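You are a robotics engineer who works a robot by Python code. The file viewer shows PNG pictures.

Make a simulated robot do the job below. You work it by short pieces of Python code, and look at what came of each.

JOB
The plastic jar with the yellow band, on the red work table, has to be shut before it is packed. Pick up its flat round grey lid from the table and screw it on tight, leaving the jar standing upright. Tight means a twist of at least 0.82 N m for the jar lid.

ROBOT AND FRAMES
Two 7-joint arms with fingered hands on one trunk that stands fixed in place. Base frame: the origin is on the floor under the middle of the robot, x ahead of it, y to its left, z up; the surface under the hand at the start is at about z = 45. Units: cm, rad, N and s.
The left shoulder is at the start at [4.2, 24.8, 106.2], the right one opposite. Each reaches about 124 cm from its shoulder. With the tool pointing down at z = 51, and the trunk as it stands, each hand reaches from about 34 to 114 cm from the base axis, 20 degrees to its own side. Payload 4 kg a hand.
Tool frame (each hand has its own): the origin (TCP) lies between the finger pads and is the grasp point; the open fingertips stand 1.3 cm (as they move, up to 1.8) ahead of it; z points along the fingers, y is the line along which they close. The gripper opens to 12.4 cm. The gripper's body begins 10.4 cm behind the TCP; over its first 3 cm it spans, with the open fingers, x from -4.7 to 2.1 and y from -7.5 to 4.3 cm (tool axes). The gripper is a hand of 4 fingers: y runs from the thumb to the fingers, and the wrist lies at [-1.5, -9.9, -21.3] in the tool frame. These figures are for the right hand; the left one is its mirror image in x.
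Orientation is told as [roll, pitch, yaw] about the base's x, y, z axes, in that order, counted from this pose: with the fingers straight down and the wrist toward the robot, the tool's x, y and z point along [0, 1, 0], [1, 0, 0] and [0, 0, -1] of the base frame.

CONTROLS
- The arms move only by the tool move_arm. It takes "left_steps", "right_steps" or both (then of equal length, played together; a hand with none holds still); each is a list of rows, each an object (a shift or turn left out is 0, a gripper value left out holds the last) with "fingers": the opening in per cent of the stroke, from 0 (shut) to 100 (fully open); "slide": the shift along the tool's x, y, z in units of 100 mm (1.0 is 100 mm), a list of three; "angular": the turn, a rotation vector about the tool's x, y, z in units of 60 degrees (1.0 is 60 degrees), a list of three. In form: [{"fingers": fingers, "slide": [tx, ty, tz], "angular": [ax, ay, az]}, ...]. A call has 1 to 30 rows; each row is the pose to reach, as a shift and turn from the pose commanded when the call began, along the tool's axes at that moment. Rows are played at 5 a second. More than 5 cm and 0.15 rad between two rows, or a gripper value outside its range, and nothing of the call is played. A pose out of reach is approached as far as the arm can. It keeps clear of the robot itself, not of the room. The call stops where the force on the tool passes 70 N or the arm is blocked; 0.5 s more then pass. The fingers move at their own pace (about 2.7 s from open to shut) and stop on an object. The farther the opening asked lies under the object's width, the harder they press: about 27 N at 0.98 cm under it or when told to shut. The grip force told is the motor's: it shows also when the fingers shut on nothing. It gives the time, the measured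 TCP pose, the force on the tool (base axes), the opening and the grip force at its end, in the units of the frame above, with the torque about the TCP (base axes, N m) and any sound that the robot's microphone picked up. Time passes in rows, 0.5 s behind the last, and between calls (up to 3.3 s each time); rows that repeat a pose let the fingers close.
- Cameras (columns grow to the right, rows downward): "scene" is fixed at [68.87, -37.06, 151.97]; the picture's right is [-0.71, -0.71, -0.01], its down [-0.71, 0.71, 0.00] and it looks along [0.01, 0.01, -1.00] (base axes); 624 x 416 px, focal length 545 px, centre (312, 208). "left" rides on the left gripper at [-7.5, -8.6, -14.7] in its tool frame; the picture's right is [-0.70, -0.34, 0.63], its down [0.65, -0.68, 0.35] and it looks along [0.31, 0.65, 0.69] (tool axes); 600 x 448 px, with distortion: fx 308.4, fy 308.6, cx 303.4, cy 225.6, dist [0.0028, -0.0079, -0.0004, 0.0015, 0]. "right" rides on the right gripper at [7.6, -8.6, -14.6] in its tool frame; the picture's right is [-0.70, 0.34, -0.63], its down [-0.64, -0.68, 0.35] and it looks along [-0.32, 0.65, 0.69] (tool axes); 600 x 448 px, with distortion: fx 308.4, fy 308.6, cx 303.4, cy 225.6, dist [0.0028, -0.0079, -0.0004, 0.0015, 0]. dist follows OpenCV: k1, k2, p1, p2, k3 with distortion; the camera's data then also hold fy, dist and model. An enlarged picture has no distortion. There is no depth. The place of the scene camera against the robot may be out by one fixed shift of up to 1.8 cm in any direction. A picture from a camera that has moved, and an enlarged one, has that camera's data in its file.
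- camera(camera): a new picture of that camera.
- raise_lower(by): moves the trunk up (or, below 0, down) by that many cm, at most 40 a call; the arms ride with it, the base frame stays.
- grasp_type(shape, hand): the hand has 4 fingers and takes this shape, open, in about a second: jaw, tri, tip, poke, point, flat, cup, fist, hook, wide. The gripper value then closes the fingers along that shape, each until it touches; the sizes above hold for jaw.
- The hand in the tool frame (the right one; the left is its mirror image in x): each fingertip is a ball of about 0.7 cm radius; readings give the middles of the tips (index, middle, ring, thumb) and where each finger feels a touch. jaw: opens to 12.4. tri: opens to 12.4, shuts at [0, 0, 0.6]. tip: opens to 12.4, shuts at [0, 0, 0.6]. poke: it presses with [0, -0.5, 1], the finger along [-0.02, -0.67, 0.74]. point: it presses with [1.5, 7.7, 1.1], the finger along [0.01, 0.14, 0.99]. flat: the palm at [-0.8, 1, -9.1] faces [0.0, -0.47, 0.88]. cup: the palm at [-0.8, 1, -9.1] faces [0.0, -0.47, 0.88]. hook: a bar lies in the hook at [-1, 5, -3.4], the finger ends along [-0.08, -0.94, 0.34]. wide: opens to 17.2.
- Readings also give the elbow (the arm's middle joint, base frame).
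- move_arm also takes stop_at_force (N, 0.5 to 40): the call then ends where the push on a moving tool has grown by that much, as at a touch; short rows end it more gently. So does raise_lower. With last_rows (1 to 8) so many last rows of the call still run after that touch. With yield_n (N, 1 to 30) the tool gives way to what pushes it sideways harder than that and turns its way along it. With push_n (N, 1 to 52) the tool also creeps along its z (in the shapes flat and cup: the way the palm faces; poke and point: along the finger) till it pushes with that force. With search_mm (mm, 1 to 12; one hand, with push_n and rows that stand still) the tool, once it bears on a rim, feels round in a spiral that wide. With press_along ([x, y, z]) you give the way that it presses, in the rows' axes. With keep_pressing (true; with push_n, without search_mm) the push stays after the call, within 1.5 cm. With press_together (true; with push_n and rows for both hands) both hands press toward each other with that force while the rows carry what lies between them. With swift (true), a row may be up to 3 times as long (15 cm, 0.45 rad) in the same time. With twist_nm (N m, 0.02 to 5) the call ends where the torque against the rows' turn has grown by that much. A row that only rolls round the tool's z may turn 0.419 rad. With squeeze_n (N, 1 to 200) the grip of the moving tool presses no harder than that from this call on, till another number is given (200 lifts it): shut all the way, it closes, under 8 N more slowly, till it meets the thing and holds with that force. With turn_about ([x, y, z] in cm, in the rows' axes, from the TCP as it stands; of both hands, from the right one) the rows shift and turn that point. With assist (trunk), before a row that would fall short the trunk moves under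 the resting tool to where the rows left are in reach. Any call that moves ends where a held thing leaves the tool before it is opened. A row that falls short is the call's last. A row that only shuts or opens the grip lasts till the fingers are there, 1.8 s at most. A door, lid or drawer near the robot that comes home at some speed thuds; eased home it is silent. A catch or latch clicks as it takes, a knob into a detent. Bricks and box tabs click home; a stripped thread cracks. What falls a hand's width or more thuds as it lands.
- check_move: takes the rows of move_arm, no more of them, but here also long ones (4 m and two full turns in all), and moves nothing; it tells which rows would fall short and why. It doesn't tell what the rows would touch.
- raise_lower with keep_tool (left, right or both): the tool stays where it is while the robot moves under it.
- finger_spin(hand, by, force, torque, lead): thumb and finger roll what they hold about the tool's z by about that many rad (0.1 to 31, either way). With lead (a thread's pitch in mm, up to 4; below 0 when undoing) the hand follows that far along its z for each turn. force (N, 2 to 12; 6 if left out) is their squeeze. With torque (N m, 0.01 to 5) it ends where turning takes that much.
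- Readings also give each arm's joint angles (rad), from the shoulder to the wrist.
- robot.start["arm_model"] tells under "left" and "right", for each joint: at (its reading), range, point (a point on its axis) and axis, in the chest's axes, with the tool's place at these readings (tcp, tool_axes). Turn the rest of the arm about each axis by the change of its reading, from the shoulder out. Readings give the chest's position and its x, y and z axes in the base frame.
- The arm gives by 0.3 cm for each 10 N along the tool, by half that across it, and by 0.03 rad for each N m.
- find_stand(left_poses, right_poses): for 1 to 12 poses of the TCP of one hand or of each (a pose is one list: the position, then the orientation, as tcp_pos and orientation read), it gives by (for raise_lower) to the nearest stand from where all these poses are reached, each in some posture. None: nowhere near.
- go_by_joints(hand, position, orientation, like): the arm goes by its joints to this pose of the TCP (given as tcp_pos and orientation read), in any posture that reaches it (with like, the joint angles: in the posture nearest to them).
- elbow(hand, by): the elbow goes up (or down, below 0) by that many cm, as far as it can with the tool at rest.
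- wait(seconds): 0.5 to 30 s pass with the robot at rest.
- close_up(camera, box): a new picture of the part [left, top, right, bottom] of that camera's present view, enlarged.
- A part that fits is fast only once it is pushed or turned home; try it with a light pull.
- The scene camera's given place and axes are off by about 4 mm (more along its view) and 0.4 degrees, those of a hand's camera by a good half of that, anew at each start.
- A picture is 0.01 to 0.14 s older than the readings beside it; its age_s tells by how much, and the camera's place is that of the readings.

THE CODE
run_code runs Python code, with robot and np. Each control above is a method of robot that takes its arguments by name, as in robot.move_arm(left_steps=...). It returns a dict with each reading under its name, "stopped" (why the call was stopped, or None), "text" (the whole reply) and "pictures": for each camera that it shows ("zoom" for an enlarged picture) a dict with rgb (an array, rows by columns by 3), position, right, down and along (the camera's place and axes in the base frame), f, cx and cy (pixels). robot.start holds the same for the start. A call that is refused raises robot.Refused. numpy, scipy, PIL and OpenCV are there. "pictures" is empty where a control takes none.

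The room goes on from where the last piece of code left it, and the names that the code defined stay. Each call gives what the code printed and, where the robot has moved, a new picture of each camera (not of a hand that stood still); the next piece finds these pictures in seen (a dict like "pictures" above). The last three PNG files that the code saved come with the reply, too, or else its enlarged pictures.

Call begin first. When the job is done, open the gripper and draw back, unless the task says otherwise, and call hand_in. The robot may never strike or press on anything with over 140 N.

Request:
begin()

```text
The code runs in /workdir/runs/start0.
clock: 0.0
left_tcp_pos: [88.88, -11.01, 82.23]
left_orientation: [0.002, 0.003, 0.003]
left_wrist_force: [0.3, -0.2, 0.4]
left_moment: [0.0, -0.03, -0.03]
left_finger_gap: 12.37
left_gripper_force: 0.0
left_shape: jaw
left_fingertips: [[-0.73, 6.88, 0.57], [0.93, 6.89, 0.48], [2.58, 7.03, -0.01], [-0.08, -6.9, 0.08]]
left_joint angles: [1.539, 0.213, -1.332, 1.382, 0.77, -1.44, 1.124]
left_elbow: [54.77, 32.19, 97.43]
right_tcp_pos: [59.6, -64.09, 76.45]
right_orientation: [0.003, 0.002, -0.001]
right_wrist_force: [-0.1, -0.2, 0.1]
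right_moment: [-0.02, 0.01, 0.0]
right_finger_gap: 12.39
right_gripper_force: 0.0
right_shape: jaw
right_fingertips: [[0.77, 6.9, 0.48], [-0.98, 6.87, 0.53], [-2.63, 6.97, -0.01], [-0.04, -6.94, 0.01]]
right_joint angles: [0.145, 1.887, -0.405, 1.979, 1.314, -0.485, 0.611]
right_elbow: [7.74, -74.59, 120.74]
trunk travel left (down, up): [-22.5, 25.3]
chest position: [0.73, -0.54, 106.51]
chest axes: [[0.9874, 0.0009, -0.158], [-0.0002, 1.0, 0.0043], [0.158, -0.0042, 0.9874]]
at 0 s; pictures: scene, right, left
```

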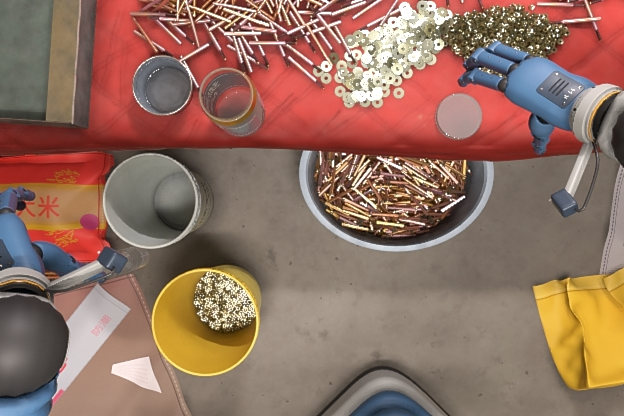

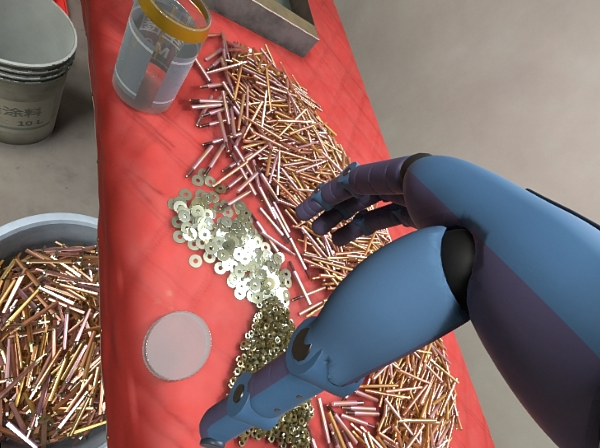

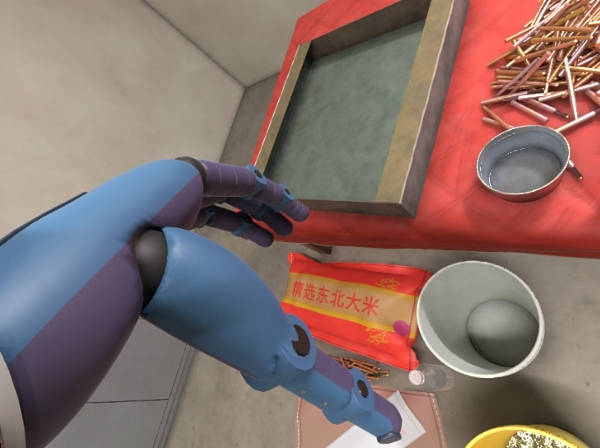

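```python
import numpy as np, cv2
from PIL import Image
s=robot.start
print(s.keys())
print(s['arm_model'])
for k,p in s['pictures'].items():
    print(k,{a:b for a,b in p.items() if a!='rgb'})
z1=robot.close_up(camera='scene',box=[120,30,300,150])
Image.fromarray(z1['pictures']['zoom']['rgb']).save('a.png')
z2=robot.close_up(camera='scene',box=[400,70,520,150])
Image.fromarray(z2['pictures']['zoom']['rgb']).save('b.png')
z3=robot.close_up(camera='right',box=[70,0,250,135])
Image.fromarray(z3['pictures']['zoom']['rgb']).save('c.png')
for z in (z1,z2,z3): print({a:b for a,b in z['pictures']['zoom'].items() if a!='rgb'}, z['pictures']['zoom']['rgb'].shape)
```

```text
dict_keys(['stopped', 'text', 'clock', 'left_tcp_pos', 'left_orientation', 'left_wrist_force', 'left_moment', 'left_finger_gap', 'left_gripper_force', 'left_shape', 'left_fingertips', 'left_joint angles', 'left_elbow', 'right_tcp_pos', 'right_orientation', 'right_wrist_force', 'right_moment', 'right_finger_gap', 'right_gripper_force', 'right_shape', 'right_fingertips', 'right_joint angles', 'right_elbow', 'trunk travel left (down, up)', 'chest position', 'chest axes', 'pictures', 'arm_model'])
{'left': {'at': [1.53886, 0.21276, -1.33221, 1.383, 0.76917, -1.43972, 1.12452], 'range': [[-1.15192, 2.96706], [-0.40143, 2.56563], [-2.56563, 2.56563], [0.03491, 2.51327], [-2.86234, 2.86234], [-2.00713, 2.00713], [-3.00197, 3.00197]], 'point': [[3.45, 16.73, 0.07], [3.45, 25.26, 0.03], [18.7, 28.54, -0.39], [55.04, 32.73, -0.53], [64.39, 20.42, 2.68], [77.11, -8.72, 10.04], [81.09, -8.75, 6.24]], 'axis': [[-0.0007, -1.0, 0.0042], [0.0269, 0.0042, 0.9996], [-0.9772, -0.2105, 0.0272], [0.0236, -0.2351, -0.9717], [-0.3897, 0.8929, -0.2255], [-0.6234, -0.436, -0.649], [-0.7229, 0.0053, 0.6909]], 'slides': [False, False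, False, False, False, False, False], 'tcp': [90.33, -10.37, -9.39], 'tool_axes': [[0.0004, 1.0, -0.0072], [0.9869, 0.0008, 0.1616], [0.1616, -0.0072, -0.9868]]}, 'right': {'at': [0.14539, 1.88653, -0.40561, 1.9799, 1.31441, -0.4852, 0.61104], 'range': [[-1.15192, 2.96706], [-0.40143, 2.56563], [-2.56563, 2.56563], [0.03491, 2.51327], [-2.86234, 2.86234], [-2.00713, 2.00713], [-3.00197, 3.00197]], 'point': [[3.42, -15.82, 0.2], [3.42, -24.35, 0.24], [2.68, -39.16, 5.09], [4.49, -74.17, 15.56], [19.62, -73.48, 11.09], [49.12, -64.88, 0.09], [53.1, -64.91, -3.71]], 'axis': [[-0.0007, -1.0, 0.0042], [-0.9887, 0.0, -0.1499], [-0.0472, -0.9492, 0.311], [0.2593, 0.2891, 0.9215], [0.9038, 0.2636, -0.337], [0.395, -0.8169, 0.4203], [0.7228, -0.0061, -0.6911]], 'slides': [False, False, False, False, False, False, False], 'tcp': [62.34, -63.53, -19.36], 'tool_axes': [[0.0018, 1.0, -0.0069], [0.9869, -0.0007, 0.1613], [0.1613, -0.0071, -0.9869]]}}
scene {'position': array([ 68.87, -37.06, 151.97]), 'right': array([-0.7069, -0.7072, -0.0108]), 'down': array([-0.7073,  0.707 ,  0.0016]), 'along': array([ 0.0065,  0.0087, -0.9999]), 'f': 545.3, 'cx': 312.0, 'cy': 208.0, 'age_s': 0.038}
right {'position': array([ 50.96, -56.56,  91.18]), 'right': array([ 0.3385, -0.6963,  0.6329]), 'down': array([-0.682 , -0.645 , -0.3449]), 'along': array([ 0.6483, -0.3149, -0.6932]), 'f': 308.4, 'cx': 303.4, 'cy': 225.6, 'fy': 308.6, 'dist': array([ 0.0028, -0.0079, -0.0004,  0.0015,  0.    ]), 'model': 'radial', 'age_s': 0.028}
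left {'position': array([ 80.3 , -18.58,  96.92]), 'right': array([-0.3369, -0.6953, -0.6348]), 'down': array([-0.683 ,  0.6446, -0.3436]), 'along': array([ 0.6482,  0.3178, -0.6921]), 'f': 308.4, 'cx': 303.4, 'cy': 225.6, 'fy': 308.6, 'dist': array([ 0.0028, -0.0079, -0.0004,  0.0015,  0.    ]), 'model': 'radial', 'age_s': 0.046}
{'position': array([ 68.87, -37.06, 151.97]), 'right': array([-0.7069, -0.7072, -0.0108]), 'down': array([-0.7073,  0.707 ,  0.0016]), 'along': array([ 0.0065,  0.0087, -0.9999]), 'f': 1890.5, 'cx': 665.6, 'cy': 617.1, 'age_s': 0.038} (416, 624, 3)
{'position': array([ 68.87, -37.06, 151.97]), 'right': array([-0.7069, -0.7072, -0.0108]), 'down': array([-0.7073,  0.707 ,  0.0016]), 'along': array([ 0.0065,  0.0087, -0.9999]), 'f': 2835.7, 'cx': -457.6, 'cy': 717.6, 'age_s': 0.038} (416, 624, 3)
{'position': array([ 50.96, -56.56,  91.18]), 'right': array([ 0.3385, -0.6963,  0.6329]), 'down': array([-0.682 , -0.645 , -0.3449]), 'along': array([ 0.6483, -0.3149, -0.6932]), 'f': 1007.8, 'cx': 772.6, 'cy': 742.6, 'age_s': 0.028} (447, 600, 3)
at 0 s; pictures: a.png, b.png, c.png
```

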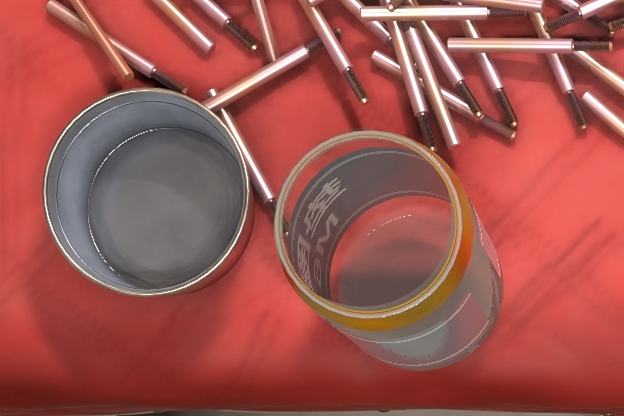

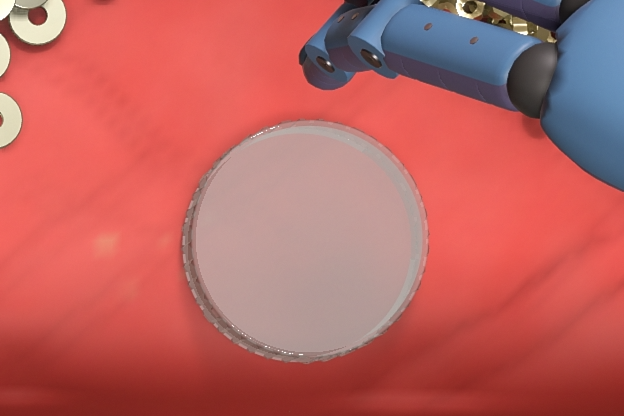

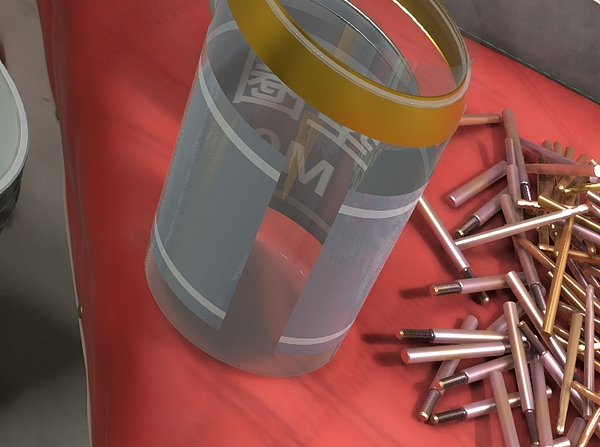

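```python
def ray(p,u,v):
    if 'dist' in p and p.get('dist') is not None:
        K=np.array([[p['f'],0,p['cx']],[0,p.get('fy',p['f']),p['cy']],[0,0,1]])
        x,y=cv2.undistortPoints(np.array([[[u,v]]],float),K,np.array(p['dist'],float))[0,0]
    else:
        x=(u-p['cx'])/p['f'];y=(v-p['cy'])/p['f']
    d=np.array(p['right'])*x+np.array(p['down'])*y+np.array(p['along'])
    return np.array(p['position'],float),d/np.linalg.norm(d)
def atz(p,u,v,z):
    o,d=ray(p,u,v); return o+d*(z-o[2])/d[2]
def tri(*rs):
    A=np.zeros((3,3));b=np.zeros(3)
    for o,d in rs:
        M=np.eye(3)-np.outer(d,d);A+=M;b+=M@o
    x=np.linalg.solve(A,b)
    return x,[np.linalg.norm(np.cross(x-o,d)) for o,d in rs]
def proj(p,X):
    X=np.atleast_2d(X)-np.array(p['position'])
    z=X@np.array(p['along']);x=X@np.array(p['right'])/z;y=X@np.array(p['down'])/z
    if p.get('dist') is not None:
        k1,k2,p1,p2,k3=p['dist'];r2=x*x+y*y;f=1+k1*r2+k2*r2*r2+k3*r2**3
        x,y=x*f+2*p1*x*y+p2*(r2+2*x*x),y*f+p1*(r2+2*y*y)+2*p2*x*y
    return np.stack([x*p['f']+p['cx'],y*p.get('fy',p['f'])+p['cy']],1)
P=s['pictures']
Z1=z1['pictures']['zoom'];Z2=z2['pictures']['zoom'];Z3=z3['pictures']['zoom']
print('lid',tri(ray(Z2,308,240),ray(P['right'],177.5,346)))
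print('jar bottom',tri(ray(Z1,413,280),ray(Z3,258,297)))
print('tin top',tri(ray(Z1,148,192),ray(P['left'],523,160)))
z4=robot.close_up(camera='right',box=[120,295,240,395]);Z4=z4['pictures']['zoom']
Image.fromarray(Z4['rgb']).save('a.png')
z5=robot.close_up(camera='scene',box=[180,55,285,145]);Z5=z5['pictures']['zoom']
Image.fromarray(Z5['rgb']).save('b.png')
for z in (45,46,47): print(z,atz(Z2,308,240,z),atz(P['right'],177.5,346,z),atz(Z1,413,280,z),atz(Z3,258,297,z))
for z in (58,60,62): print(z,atz(Z1,368,222,z))
```

```text
lid (array([ 61.75752809, -69.36034823,  43.22574975]), [np.float64(0.35243126853392465), np.float64(0.35243126853392276)])
jar bottom (array([ 93.11563812, -39.23620081,  44.54360041]), [np.float64(0.33256271895495065), np.float64(0.33256271895496475)])
tin top (array([105.87487839, -32.70089034,  48.21621087]), [np.float64(0.3621387242085377), np.float64(0.36213872420853427)])
45 [ 61.9141325  -69.19199903  45.        ] [ 61.29118257 -68.53948658  45.        ] [ 93.19061704 -39.50993202  45.        ] [ 92.49627221 -39.14208576  45.        ]
46 [ 61.97915884 -68.89161576  46.        ] [ 61.06746705 -68.28007804  46.        ] [ 92.96325781 -39.48702903  46.        ] [ 91.59682933 -39.51926017  46.        ]
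47 [ 62.04418518 -68.59123248  47.        ] [ 60.84375154 -68.02066949  47.        ] [ 92.73589858 -39.46412605  47.        ] [ 90.69738645 -39.89643458  47.        ]
58 [ 93.86502431 -39.66971589  58.        ]
60 [ 93.33304551 -39.6141723   60.        ]
62 [ 92.8010667 -39.5586287  62.       ]
at 0 s; pictures: a.png, b.png
```

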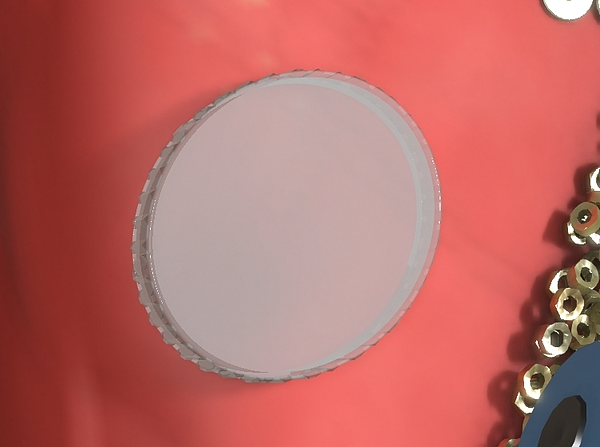

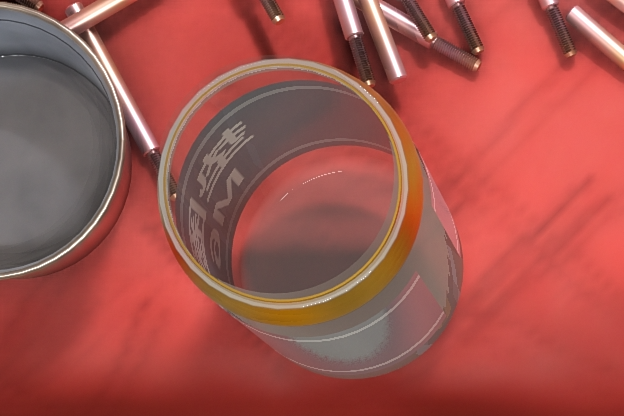

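```python
from scipy.spatial.transform import Rotation as Rot
R0=np.array([[0,1,0],[1,0,0],[0,0,-1.]]).T
def Rof(o): return Rot.from_euler('xyz',o).as_matrix()@R0
def oof(R): return Rot.from_matrix(R@R0.T).as_euler('xyz')
last=dict(s)
def upd(r):
    global last
    for k,v in r.items():
        if k!='pictures': last[k]=v
    return r
def pose(h): return np.array(last[h+'_tcp_pos'],float),Rof(last[h+'_orientation'])
def rows_to(h,p,R=None,step=3.0,astep=0.12,fingers=None,n=None,frm=None):
    p0,Rc=pose(h) if frm is None else frm
    if R is None: R=Rc
    d=Rc.T@(np.array(p,float)-p0); rv=Rot.from_matrix(Rc.T@R).as_rotvec()
    if n is None: n=max(1,int(np.ceil(max(np.linalg.norm(d)/step,np.linalg.norm(rv)/astep))))
    rows=[]
    for i in range(1,n+1):
        r={'slide':list(map(float,d*i/n/10)),'angular':list(map(float,rv*i/n/(np.pi/3)))}
        if fingers is not None: r['fingers']=fingers
        rows.append(r)
    return rows
def show(r,h=None):
    for l in r['text'].split('\n'):
        if h is None or not l.startswith('left' if h=='right' else 'right'): print(l)
def go(h,p,R=None,step=3.0,astep=0.12,fingers=None,quiet=False,hold=0,**kw):
    rows=rows_to(h,p,R,step,astep,fingers)
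    rows=rows+[rows[-1]]*hold
    assert len(rows)<=30,len(rows)
    r=upd(robot.move_arm(**{h+'_steps':rows},**kw))
    if not quiet: show(r,h)
    return r
def Rdown(yaw): return Rof([0,0,yaw])
def Rside(head,tilt=0):
    z=np.array([np.cos(head)*np.cos(tilt),np.sin(head)*np.cos(tilt),-np.sin(tilt)])
    y=np.array([-np.sin(head),np.cos(head),0]); x=np.cross(y,z)
    return np.stack([x,y,z],1)
J=np.array([93,-39.5])
for head in (-30,-45,-60,-75):
  for tilt in (0,15):
    R=Rside(np.radians(head),np.radians(tilt))
    r=robot.find_stand(left_poses=[[*J,53,*oof(R)]])
    print(head,tilt,oof(R).round(2),r['text'])
for yaw in range(-180,180,30):
    r=robot.find_stand(right_poses=[[*J,60,0,0,np.radians(yaw)]])
    print(yaw,r['text'])
```

```text
-30 0 [-1.57  0.    1.05] by: -20.0
-30 15 [-1.31  0.    1.05] by: -20.0
-45 0 [-1.57  0.    0.79] by: -20.0
-45 15 [-1.31  0.    0.79] by: -20.0
-60 0 [-1.57  0.    0.52] by: -20.0
-60 15 [-1.31  0.    0.52] by: -20.0
-75 0 [-1.57  0.    0.26] by: -20.0
-75 15 [-1.31  0.    0.26] by: -20.0
-180 by: -20.0
-150 by: -20.0
-120 by: -20.0
-90 by: -20.0
-60 by: -20.0
-30 by: -10.0
0 by: -10.0
30 by: -20.0
60 by: -20.0
90 by: -20.0
120 by: -20.0
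150 by: -20.0
at 0 s; pictures: scene
```

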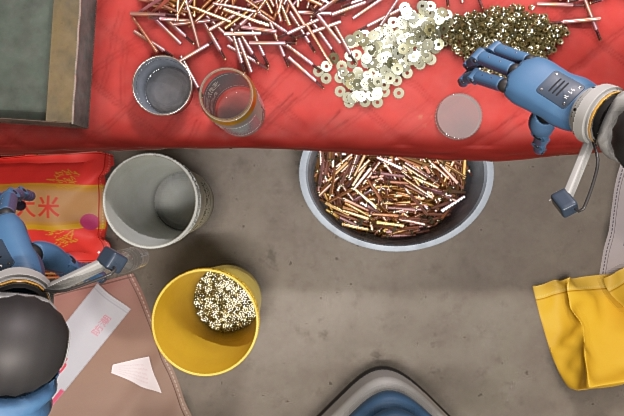

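```python
r=upd(robot.raise_lower(by=-20,keep_tool='both'));show(r)
```

```text
clock: 3.7
left_tcp_pos: [88.92, -10.96, 82.53]
left_orientation: [0.002, 0.002, 0.002]
left_wrist_force: [0.7, 0.3, 0.2]
left_moment: [0.0, 0.0, 0.0]
left_finger_gap: 12.37
left_gripper_force: 0.1
left_shape: jaw
left_fingertips: [[-0.73, 6.88, 0.57], [0.93, 6.89, 0.48], [2.58, 7.03, -0.01], [-0.08, -6.9, 0.08]]
left_joint angles: [2.04, 0.183, -1.114, 1.47, 0.88, -1.756, 1.066]
left_elbow: [62.1, 31.23, 83.86]
right_tcp_pos: [59.58, -64.18, 76.66]
right_orientation: [0.003, 0.002, -0.001]
right_wrist_force: [-0.1, 0.3, 0.5]
right_moment: [-0.01, 0.0, 0.01]
right_finger_gap: 12.39
right_gripper_force: 0.1
right_shape: jaw
right_fingertips: [[0.77, 6.9, 0.48], [-0.98, 6.87, 0.53], [-2.63, 6.97, -0.01], [-0.04, -6.94, 0.01]]
right_joint angles: [0.84, 2.217, -0.506, 2.047, 1.972, -0.611, 0.188]
right_elbow: [2.72, -67.7, 111.83]
trunk travel left (down, up): [-2.5, 45.3]
chest position: [7.32, -0.31, 84.45]
chest axes: [[0.8833, 0.0017, -0.4689], [0.0001, 1.0, 0.0039], [0.4689, -0.0035, 0.8833]]
at 4 s; pictures: scene
```

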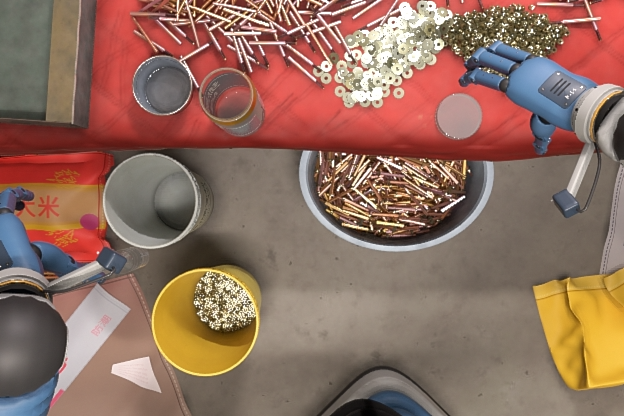

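```python
AM=s['arm_model']
def fk(h,q,full=False):
    m=AM[h];Rr=np.eye(3);t=np.zeros(3);pts=[]
    for i in range(7):
        a=np.array(m['axis'][i]);a/=np.linalg.norm(a);p=np.array(m['point'][i])
        Ri=Rot.from_rotvec(a*(q[i]-m['at'][i])).as_matrix()
        pts.append(Rr@p+t)
        t=Rr@(p-Ri@p)+t;Rr=Rr@Ri
    C=np.array(last['chest axes']).T;c=np.array(last['chest position'])
    p=C@(Rr@np.array(m['tcp'])+t)+c;R=C@Rr@np.array(m['tool_axes']).T
    if full: return p,R,[C@x+c for x in pts]
    return p,R
for h in ('left','right'):
    p,R,pts=fk(h,last[h+'_joint angles'],True);print(p,oof(R),np.round(pts,1))
r=go('right',[61.5,-69,57],Rdown(0))
z=robot.close_up(camera='right',box=[150,150,450,374]);Image.fromarray(z['pictures']['zoom']['rgb']).save('a.png')
```

```text
[ 88.50599595 -10.51910499  83.24252163] [-0.00164649 -0.00279568  0.00135148] [[ 10.4  16.4  83. ]
 [ 10.4  25.   83. ]
 [ 25.7  27.8  82.7]
 [ 62.1  31.3  83.8]
 [ 69.8  19.   90.3]
 [ 78.5  -9.  104.5]
 [ 81.9  -9.  100.2]]
[ 59.37135234 -63.69946535  77.75072986] [-0.00279164 -0.00652629  0.00144592] [[ 10.4 -16.1  83. ]
 [ 10.4 -24.7  83. ]
 [  7.2 -37.1  91.8]
 [  3.  -67.2 112.1]
 [ 18.5 -68.7 109.1]
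 [ 49.3 -65.2  99. ]
 [ 52.7 -65.2  94.6]]
clock: 6.2
right_tcp_pos: [61.4, -68.87, 57.14]
right_orientation: [-0.002, -0.001, -0.001]
right_wrist_force: [-0.4, -0.3, -0.3]
right_moment: [-0.01, -0.01, -0.02]
right_finger_gap: 12.39
right_gripper_force: 0.0
right_shape: jaw
right_fingertips: [[0.77, 6.9, 0.48], [-0.98, 6.87, 0.53], [-2.63, 6.97, -0.01], [-0.04, -6.94, 0.01]]
right_joint angles: [0.585, 2.073, -0.614, 1.986, 1.649, -0.314, 0.339]
right_elbow: [10.68, -71.37, 106.13]
right joints allow a turn about the tool's z of: [0.0, 0.0]
trunk travel left (down, up): [-2.5, 45.3]
chest position: [7.34, -0.54, 84.2]
chest axes: [[0.8817, 0.002, -0.4718], [0.0, 1.0, 0.0042], [0.4718, -0.0037, 0.8817]]
at 6 s; pictures: scene, right, a.png
```

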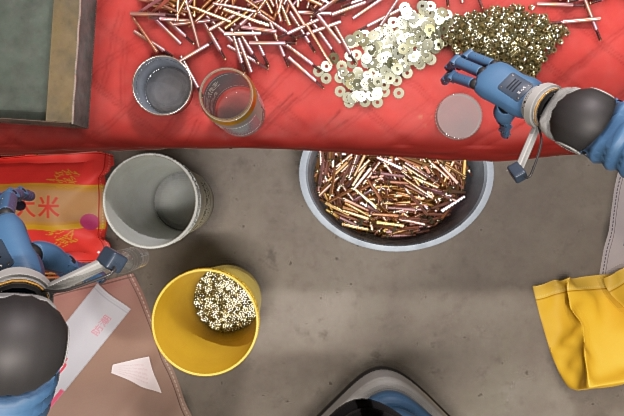

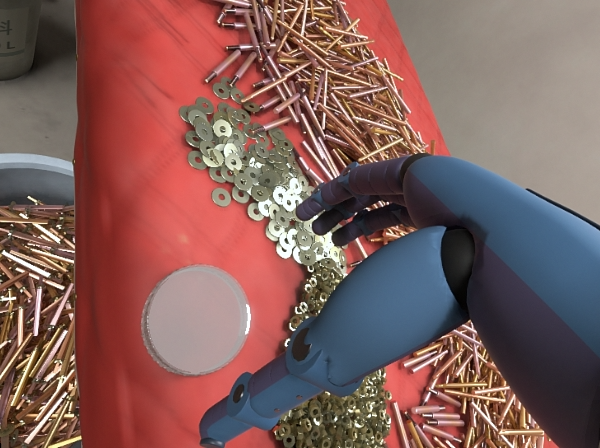

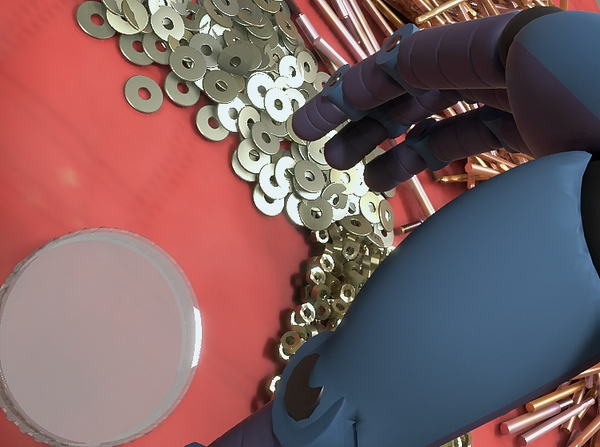

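```python
def zoom(cam,box,fn):
    z=robot.close_up(camera=cam,box=[int(b) for b in box])['pictures']['zoom'];Image.fromarray(z['rgb']).save(fn);return z
def zoomat(cam,X,w,fn):
    p=robot.camera(camera=cam)['pictures'][cam]
    u,v=proj(p,X)[0];H,W=p['rgb'].shape[:2];h=w*H/W
    l=np.clip(u-w/2,0,W-w);t=np.clip(v-h/2,0,H-h)
    return zoom(cam,[l,t,l+w,t+h],fn)
LA=zoom('right',[115,260,275,380],'a.png')
RA=seen['right']
r=go('right',[47,-66,56],Rof([0,-0.35,0]))
LB=zoomat('right',[61.5,-69,45.5],130,'b.png')
```

```text
clock: 8.6
right_tcp_pos: [47.16, -65.96, 56.2]
right_orientation: [0.003, -0.345, -0.002]
right_wrist_force: [0.2, -0.4, -0.1]
right_moment: [-0.02, 0.01, 0.01]
right_finger_gap: 12.39
right_gripper_force: 0.0
right_shape: jaw
right_fingertips: [[0.77, 6.9, 0.48], [-0.98, 6.87, 0.53], [-2.63, 6.97, -0.01], [-0.04, -6.94, 0.01]]
right_joint angles: [1.492, 2.171, -1.501, 2.3, 0.485, -0.145, 1.127]
right_elbow: [-11.89, -69.91, 96.93]
right joints allow a turn about the tool's z of: [2.443, -6.283]
trunk travel left (down, up): [-2.5, 45.3]
chest position: [7.14, -0.39, 84.23]
chest axes: [[0.8818, 0.0018, -0.4716], [0.0002, 1.0, 0.0041], [0.4716, -0.0037, 0.8818]]
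at 9 s; pictures: scene, right, a.png, b.png
```

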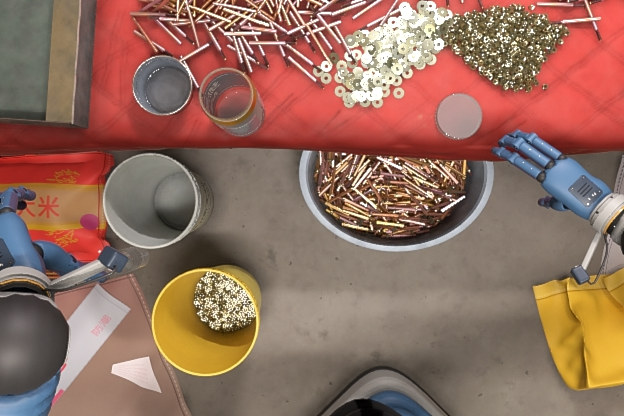

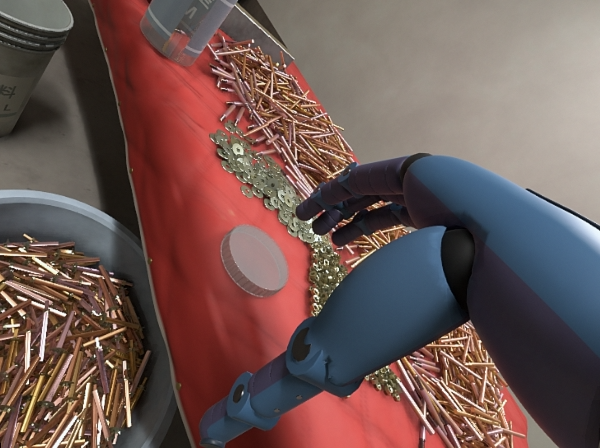

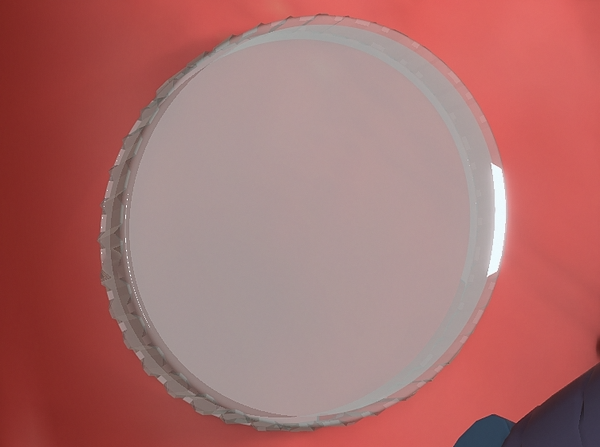

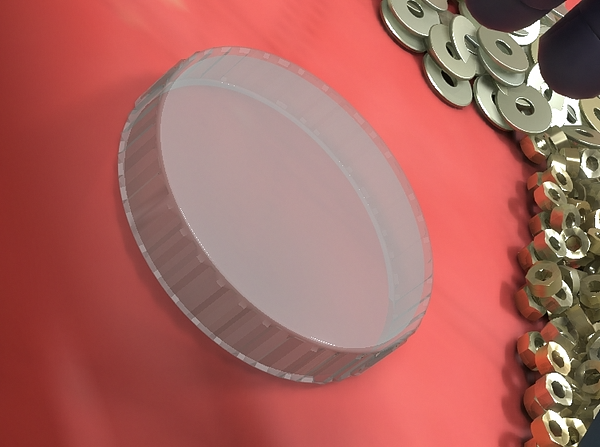

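```python
from scipy.optimize import least_squares
def circ_res(p,pts,c,r):
    return [np.linalg.norm(atz(p,u,v,c[2])[:2]-c[:2])-r for u,v in pts]
LBt=[(160,110),(225,48),(300,72),(380,140),(425,230),(430,290),(400,342),(340,352),(260,310),(195,245),(163,170)]
LBb=[(118,165),(135,235),(200,325),(260,367),(320,383)]
LAt=[(505,210),(490,135),(430,55),(330,16),(123,220),(150,335),(220,400),(300,420),(400,395),(470,320)]
LAb=[(100,240),(125,340),(170,395),(280,431)]
def f(x):
    c=np.array([x[0],x[1],x[2]]);b=np.array([x[0],x[1],x[3]])
    return np.r_[circ_res(LB,LBt,c,x[4]),circ_res(LA,LAt,c,x[4]),circ_res(LB,LBb,b,x[5]),circ_res(LA,LAb,b,x[5])]
o=least_squares(f,[61.5,-69,46,45,4.5,4.5]);print(o.x,np.round(o.fun,2))
def overlay(p,circs,fn,pts=()):
    im=p['rgb'].copy();a=np.linspace(0,2*np.pi,90)
    for c,r in circs:
        X=np.stack([c[0]+r*np.cos(a),c[1]+r*np.sin(a),c[2]+0*a],1)
        for u,v in proj(p,X): cv2.circle(im,(int(round(u)),int(round(v))),1,(0,255,0),-1)
    for X in pts:
        u,v=proj(p,X)[0];cv2.circle(im,(int(round(u)),int(round(v))),3,(0,0,255),-1)
    Image.fromarray(im).save(fn)
x=o.x;cs=[(x[[0,1,2]],x[4]),(x[[0,1,3]],x[5])]
overlay(LB,cs,'a.png');overlay(Z4,cs,'b.png');overlay(Z2,cs,'c.png')
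```

```text
[ 61.13242147 -68.2141772   46.49856449  45.18629053   4.30223798
   4.43106396] [-0.03  0.02 -0.07  0.08  0.04  0.05  0.04  0.05 -0.05  0.08  0.01  0.01
 -0.01 -0.03  0.02 -0.01  0.03 -0.01 -0.05 -0.03 -0.12  0.02  0.02 -0.02
 -0.02  0.01 -0.05 -0.01  0.03  0.01]
at 9 s; pictures: a.png, b.png, c.png
```

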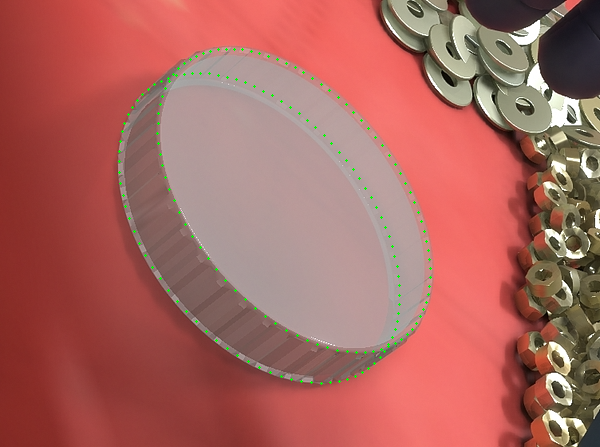

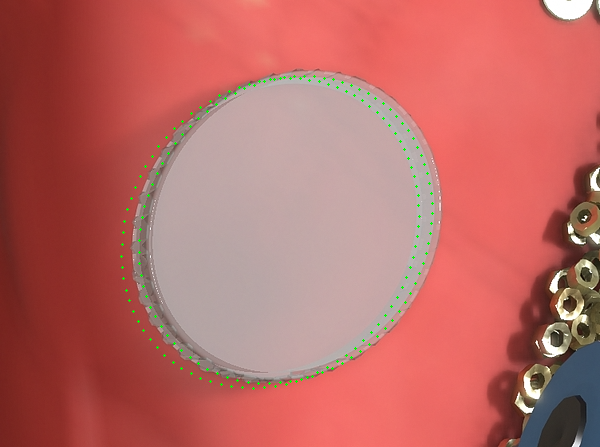

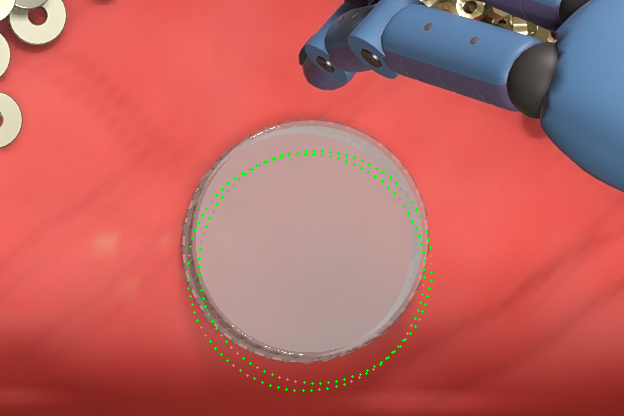

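```python
LID=np.array([61.15,-68.2]);J=np.array([92.4,-38.9])
def ik(h,p,R,q0,w=0.0):
    rg=np.array(AM[h]['range'])
    def f(q):
        pp,RR=fk(h,q)
        return np.r_[(pp-p)/10,Rot.from_matrix(RR@R.T).as_rotvec(),0.01*(q-q0)]
    o=least_squares(f,np.clip(q0,rg[:,0]+0.051,rg[:,1]-0.051),bounds=(rg[:,0]+0.05,rg[:,1]-0.05))
    return o.x,np.linalg.norm(o.fun[:6])
for head in (-20,-35,-50):
  for tilt in (0,15):
    R=Rside(np.radians(head),np.radians(tilt))
    pg=np.array([*J,53.5]);pre=pg-16*R[:,2]+[0,0,4]
    q,e=ik('left',pg,R,np.array(last['left_joint angles']))
    print(head,tilt,q.round(2),round(e,3),np.round(fk('left',q,True)[2][3:6],0).tolist())
    rows=rows_to('left',pre,R,step=4,astep=0.14)+rows_to('left',pg,R,n=1)
    print(len(rows),robot.check_move(left_steps=rows)['text'])
```

```text
-20 0 [ 1.31 -0.35 -1.13  1.   -0.9  -1.36  2.95] 0.123 [[46.0, 4.0, 52.0], [55.0, -9.0, 50.0], [69.0, -39.0, 53.0]]
15 left hand would fall short: row 15 (row 15: joint 2, 7 at its end (1 is at the shoulder); short by 1.7 cm and 0.0 rad; another posture of the arm reaches the last pose; with assist the robot looks for a place from which the rows are in reach)
left fingertips at the last pose, as now bent (base frame): [[95.2, -32.5, 54.5], [95.2, -32.5, 52.8], [94.8, -32.3, 51.1], [90.1, -45.3, 53.8]]
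-20 15 [ 1.51 -0.35 -1.34  0.97 -0.45 -1.56  2.95] 0.004 [[51.0, 4.0, 59.0], [59.0, -10.0, 57.0], [69.0, -41.0, 58.0]]
14 every row is in reach
left fingertips at the last pose, as now bent (base frame): [[95.4, -32.6, 54.4], [95.0, -32.4, 52.7], [94.2, -32.0, 51.2], [90.1, -45.3, 53.7]]
-35 0 [ 1.2  -0.32 -0.98  1.09 -1.05 -1.07  2.95] 0.001 [[43.0, 5.0, 47.0], [53.0, -7.0, 47.0], [69.0, -35.0, 52.0]]
14 every row is in reach
left fingertips at the last pose, as now bent (base frame): [[96.8, -33.5, 54.6], [96.8, -33.5, 52.9], [96.4, -33.1, 51.2], [88.5, -44.5, 53.7]]
-35 15 [ 1.55 -0.21 -1.42  1.15 -0.34 -1.37  2.93] 0.0 [[54.0, 11.0, 59.0], [61.0, -3.0, 57.0], [70.0, -35.0, 58.0]]
13 every row is in reach
left fingertips at the last pose, as now bent (base frame): [[96.9, -33.6, 54.4], [96.6, -33.3, 52.8], [95.9, -32.7, 51.2], [88.5, -44.5, 53.7]]
-50 0 [ 1.27 -0.18 -1.1   1.19 -0.83 -0.87  2.95] 0.001 [[47.0, 13.0, 48.0], [56.0, -0.0, 47.0], [71.0, -29.0, 52.0]]
14 every row is in reach
left fingertips at the last pose, as now bent (base frame): [[98.0, -34.8, 54.6], [98.0, -34.8, 52.9], [97.8, -34.3, 51.2], [87.2, -43.3, 53.7]]
-50 15 [ 1.44 -0.13 -1.25  1.25 -0.4  -1.06  2.71] 0.0 [[53.0, 15.0, 54.0], [60.0, 1.0, 53.0], [71.0, -29.0, 58.0]]
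12 every row is in reach
left fingertips at the last pose, as now bent (base frame): [[98.1, -34.9, 54.4], [97.8, -34.6, 52.8], [97.3, -33.8, 51.2], [87.1, -43.3, 53.7]]
at 9 s; pictures: scene
```

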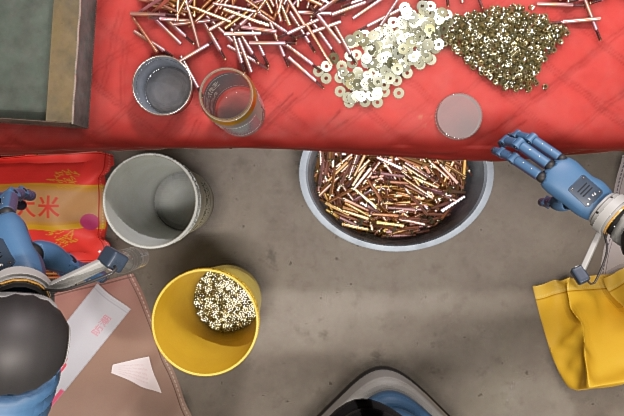

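```python
for z in (25,30,35,40,45):
    c=atz(P['scene'],206,321,z);rr=np.linalg.norm(atz(P['scene'],206,375,z)-c)
    c2=atz(P['scene'],153,199,z);r2=np.linalg.norm(atz(P['scene'],153,246,z)-c2)
    print(z,c.round(1),round(rr,1),np.round(circ_res(P['left'],[(530,426),(470,443),(585,442)],c,rr),1),c2.round(1),round(r2,1),np.round(circ_res(P['left'],[(417,315),(475,261),(545,320),(490,377)],c2,r2),1))
RL=Rside(np.radians(-45),np.radians(12))
pre=np.array([*J,54])-17*RL[:,2]+[0,0,4]
r=go('left',pre,RL,step=2.5,astep=0.08)
```

```text
25 [68.5  0.2 25. ] 12.6 [-0.9 -1.2  0.7] [ 97.4 -11.2  25. ] 11.0 [ 0.6 -0.1  0.7  0.9]
30 [68.5 -1.3 30. ] 12.1 [-0.6 -0.6  0.4] [ 96.3 -12.2  30. ] 10.5 [ 0.6 -0.8 -0.1  0.8]
35 [68.6 -2.7 35. ] 11.6 [-0.3 -0.1  0.2] [ 95.2 -13.2  35. ] 10.1 [ 0.7 -1.5 -0.8  0.7]
40 [68.6 -4.2 40. ] 11.1 [-0.   0.4  0.1] [ 94.1 -14.2  40. ] 9.7 [ 0.7 -2.2 -1.4  0.6]
45 [68.6 -5.7 45. ] 10.6 [0.3 0.9 0.1] [ 92.9 -15.2  45. ] 9.3 [ 0.8 -2.8 -2.1  0.6]
clock: 13.8
left_tcp_pos: [80.64, -26.94, 61.77]
left_orientation: [-1.36, -0.001, 0.781]
left_wrist_force: [0.1, 0.3, 1.0]
left_moment: [0.01, 0.02, -0.01]
left_finger_gap: 12.37
left_gripper_force: 0.0
left_shape: jaw
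left_fingertips: [[-0.73, 6.88, 0.57], [0.93, 6.89, 0.48], [2.58, 7.03, -0.01], [-0.08, -6.9, 0.08]]
left_joint angles: [1.349, 0.096, -1.213, 1.822, -0.424, -1.407, 2.608]
left_elbow: [50.94, 26.6, 50.01]
left joints allow a turn about the tool's z of: [5.411, -1.571]
trunk travel left (down, up): [-2.5, 45.3]
chest position: [7.14, -0.35, 84.28]
chest axes: [[0.8833, 0.0021, -0.4688], [0.0, 1.0, 0.0046], [0.4688, -0.0041, 0.8833]]
at 14 s; pictures: scene, left
```

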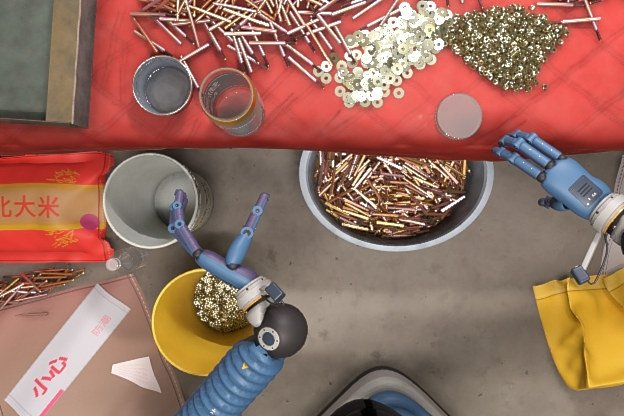

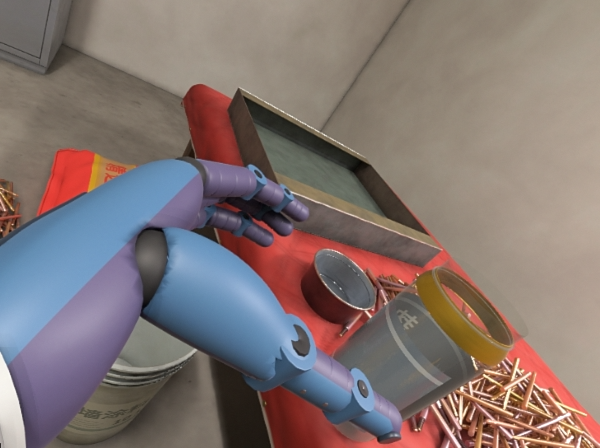

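```python
JA=zoom('left',[370,245,550,380],'a.png')
JB=zoom('left',[280,225,560,434],'b.png')
```

```text
at 14 s; pictures: a.png, b.png
```

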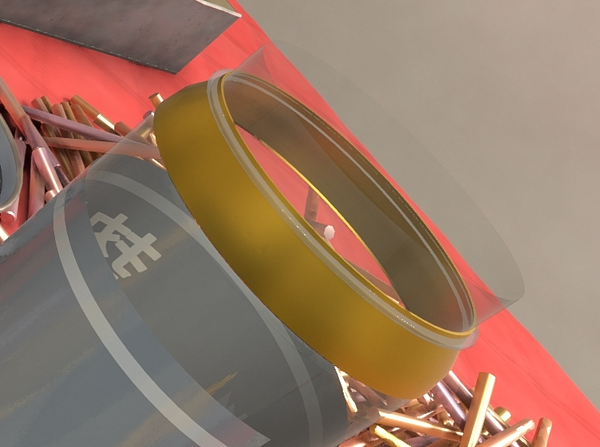

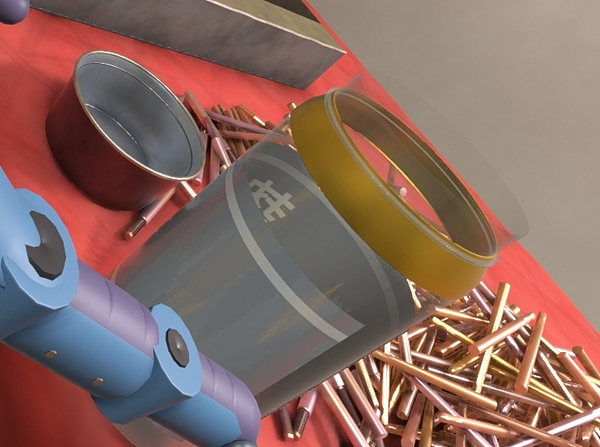

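```python
def shifted(p,d):
    q=dict(p);q['position']=np.array(p['position'])+d;return q
sd=np.array([-0.8,0.65,0])
S5=shifted(Z5,sd);S1=shifted(Z1,sd)
ringA=[(208,85),(222,70),(225,140),(265,205),(330,270),(400,325),(460,348),(478,330),(465,275),(400,195),(300,105)]
ring5=[(159,185),(190,100),(270,58),(350,78),(403,150),(405,215),(365,280),(290,310),(210,290),(170,235)]
ring3=[(470,65),(455,100),(415,110),(350,90),(290,45),(450,15)]
def f(x):
    c=x[:3]
    return np.r_[circ_res(JA,ringA,c,x[3])*np.array(0.5),circ_res(S5,ring5,c,x[3]),circ_res(Z3,ring3,c,x[3])]
o=least_squares(f,[92.4,-38.9,58,4.3]);print(o.x,np.round(o.fun,2))
x=o.x
cs=[(x[:3],x[3]),(x[:3]+[0,0,1.4],4.15),(np.array([x[0],x[1],45.1]),4.5),(np.array([x[0],x[1],54]),4.6)]
tinB=[(75,70),(100,50),(160,80),(205,145),(190,178),(140,165),(95,120)]
tin1=[(43,190),(148,87),(254,190),(148,296),(72,118),(222,266)]
o2=least_squares(lambda x:np.r_[circ_res(JB,tinB,x[:3],x[3]),circ_res(S1,tin1,x[:3],x[3])],[105,-33,50,5.4]);print(o2.x,o2.fun.round(2))
overlay(JB,cs+[(o2.x[:3],o2.x[3])],'a.png');overlay(S5,cs,'b.png');overlay(Z3,cs,'c.png')
```

```text
[ 91.42124569 -38.92873641  63.17088632   4.5356337 ] [-0.17 -0.12 -0.15 -0.01 -0.13 -0.17 -0.17 -0.06  0.32  0.24  0.06  0.07
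  0.07 -0.01 -0.21 -0.33 -0.3  -0.23 -0.12  0.11  0.03 -0.05 -0.05  0.21
  0.53  0.51 -0.05]
[104.72674321 -32.26338078  50.18549798   5.56952428] [-0.17 -0.21 -0.2   0.07  0.    0.03 -0.24  0.31 -0.1  -0.02  0.25  0.17
  0.11]
at 14 s; pictures: a.png, b.png, c.png
```

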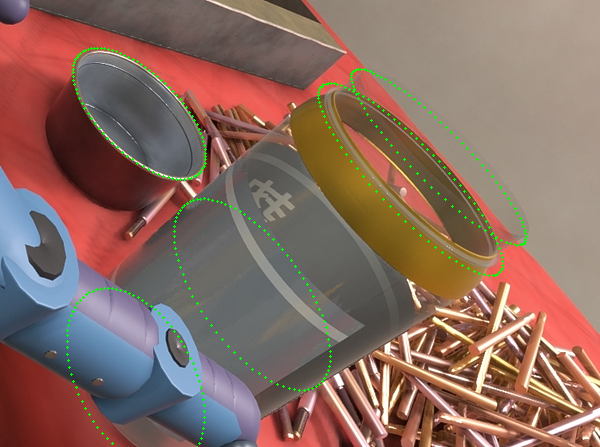

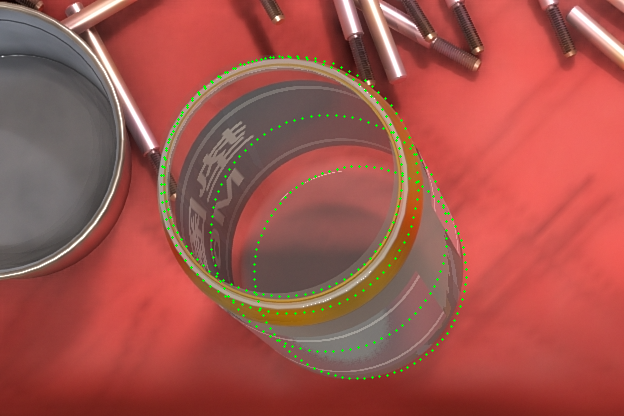

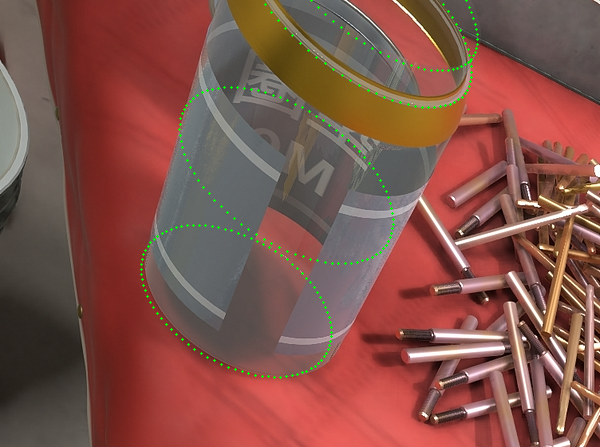

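```python
J=np.array([91.5,-38.95])
r=go('right',[62,-62,78],Rdown(0),quiet=True)
r=go('right',[86,-43,77],Rdown(0))
JC=zoomat('right',[*J,62],200,'a.png')
q=np.array(last['right_joint angles'])
for sg in (1,-1):
    qq=q.copy()
    for yaw in range(0,181,20):
        qq,e=ik('right',np.array([*J,65]),Rdown(np.radians(sg*yaw)),qq)
        print(sg*yaw,qq.round(2),round(e,3),np.round(fk('right',qq,True)[2][3:6],0).tolist())
```

```text
clock: 19.6
right_tcp_pos: [86.18, -42.91, 76.86]
right_orientation: [-0.002, 0.0, 0.002]
right_wrist_force: [-0.3, -0.2, 0.2]
right_moment: [0.02, -0.03, 0.01]
right_finger_gap: 12.39
right_gripper_force: 0.1
right_shape: jaw
right_fingertips: [[0.77, 6.9, 0.48], [-0.98, 6.87, 0.53], [-2.63, 6.97, -0.01], [-0.04, -6.94, 0.01]]
right_joint angles: [-0.07, 2.342, 0.424, 1.742, 1.756, -0.682, 0.698]
right_elbow: [32.73, -60.89, 112.9]
right joints allow a turn about the tool's z of: [2.618, -3.142]
trunk travel left (down, up): [-2.5, 45.3]
chest position: [7.29, -0.25, 84.48]
chest axes: [[0.8825, 0.0017, -0.4704], [-0.0001, 1.0, 0.0036], [0.4704, -0.0031, 0.8825]]
0 [-0.32  2.46  0.43  1.66  1.61 -0.5   0.89] 0.0 [[42.0, -56.0, 109.0], [56.0, -53.0, 103.0], [82.0, -40.0, 86.0]]
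20 [-0.44  2.3   0.66  1.6   1.85 -0.56  0.24] 0.0 [[41.0, -62.0, 103.0], [56.0, -58.0, 98.0], [83.0, -44.0, 86.0]]
40 [-0.6   2.22  0.9   1.52  2.1  -0.71 -0.36] 0.0 [[41.0, -64.0, 97.0], [57.0, -61.0, 94.0], [85.0, -46.0, 86.0]]
60 [-0.73  2.22  1.07  1.41  2.29 -0.92 -0.83] 0.0 [[43.0, -64.0, 93.0], [58.0, -61.0, 92.0], [88.0, -48.0, 86.0]]
80 [-0.81  2.26  1.17  1.28  2.4  -1.16 -1.21] 0.0 [[45.0, -62.0, 92.0], [61.0, -60.0, 90.0], [91.0, -49.0, 86.0]]
100 [-0.85  2.33  1.21  1.16  2.44 -1.4  -1.52] 0.0 [[48.0, -60.0, 91.0], [64.0, -58.0, 90.0], [95.0, -48.0, 86.0]]
120 [-0.88  2.41  1.23  1.05  2.43 -1.64 -1.82] 0.0 [[51.0, -57.0, 90.0], [67.0, -56.0, 89.0], [98.0, -47.0, 86.0]]
140 [-0.89  2.48  1.23  0.98  2.36 -1.83 -2.12] 0.0 [[53.0, -54.0, 90.0], [69.0, -53.0, 89.0], [100.0, -44.0, 86.0]]
160 [-0.9   2.52  1.23  0.97  2.24 -1.96 -2.42] 0.025 [[54.0, -52.0, 90.0], [70.0, -51.0, 90.0], [101.0, -41.0, 87.0]]
180 [-0.85  2.52  1.17  1.06  2.11 -1.96 -2.73] 0.09 [[54.0, -52.0, 92.0], [69.0, -50.0, 91.0], [99.0, -38.0, 87.0]]
0 [-0.32  2.46  0.43  1.66  1.61 -0.5   0.89] 0.0 [[42.0, -56.0, 109.0], [56.0, -53.0, 103.0], [82.0, -40.0, 86.0]]
-20 [-0.32  2.52  0.42  1.68  1.44 -0.69  1.38] 0.0 [[44.0, -54.0, 111.0], [57.0, -50.0, 104.0], [82.0, -37.0, 86.0]]
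-40 [-0.37  2.52  0.52  1.65  1.41 -0.97  1.68] 0.0 [[45.0, -54.0, 109.0], [59.0, -49.0, 103.0], [83.0, -34.0, 86.0]]
-60 [-0.46  2.52  0.65  1.59  1.43 -1.25  1.92] 0.0 [[47.0, -53.0, 106.0], [61.0, -48.0, 101.0], [85.0, -31.0, 86.0]]
-80 [-0.56  2.52  0.79  1.5   1.48 -1.51  2.14] 0.0 [[50.0, -53.0, 103.0], [64.0, -47.0, 99.0], [88.0, -29.0, 86.0]]
-100 [-0.68  2.52  0.95  1.39  1.53 -1.75  2.37] 0.0 [[52.0, -53.0, 98.0], [66.0, -47.0, 96.0], [92.0, -29.0, 86.0]]
-120 [-0.8   2.52  1.13  1.27  1.57 -1.96  2.63] 0.006 [[53.0, -52.0, 94.0], [68.0, -47.0, 92.0], [95.0, -30.0, 86.0]]
-140 [-0.8   2.52  1.12  1.21  1.76 -1.96  2.93] 0.08 [[53.0, -52.0, 94.0], [68.0, -48.0, 92.0], [96.0, -32.0, 87.0]]
-160 [-0.81  2.52  1.11  1.11  1.95 -1.96  2.95] 0.276 [[53.0, -52.0, 94.0], [69.0, -50.0, 92.0], [98.0, -37.0, 87.0]]
-180 [-0.72  2.52  0.89  1.06  2.3  -1.83  2.95] 0.528 [[52.0, -53.0, 96.0], [68.0, -52.0, 95.0], [98.0, -43.0, 87.0]]
at 20 s; pictures: scene, right, a.png
```

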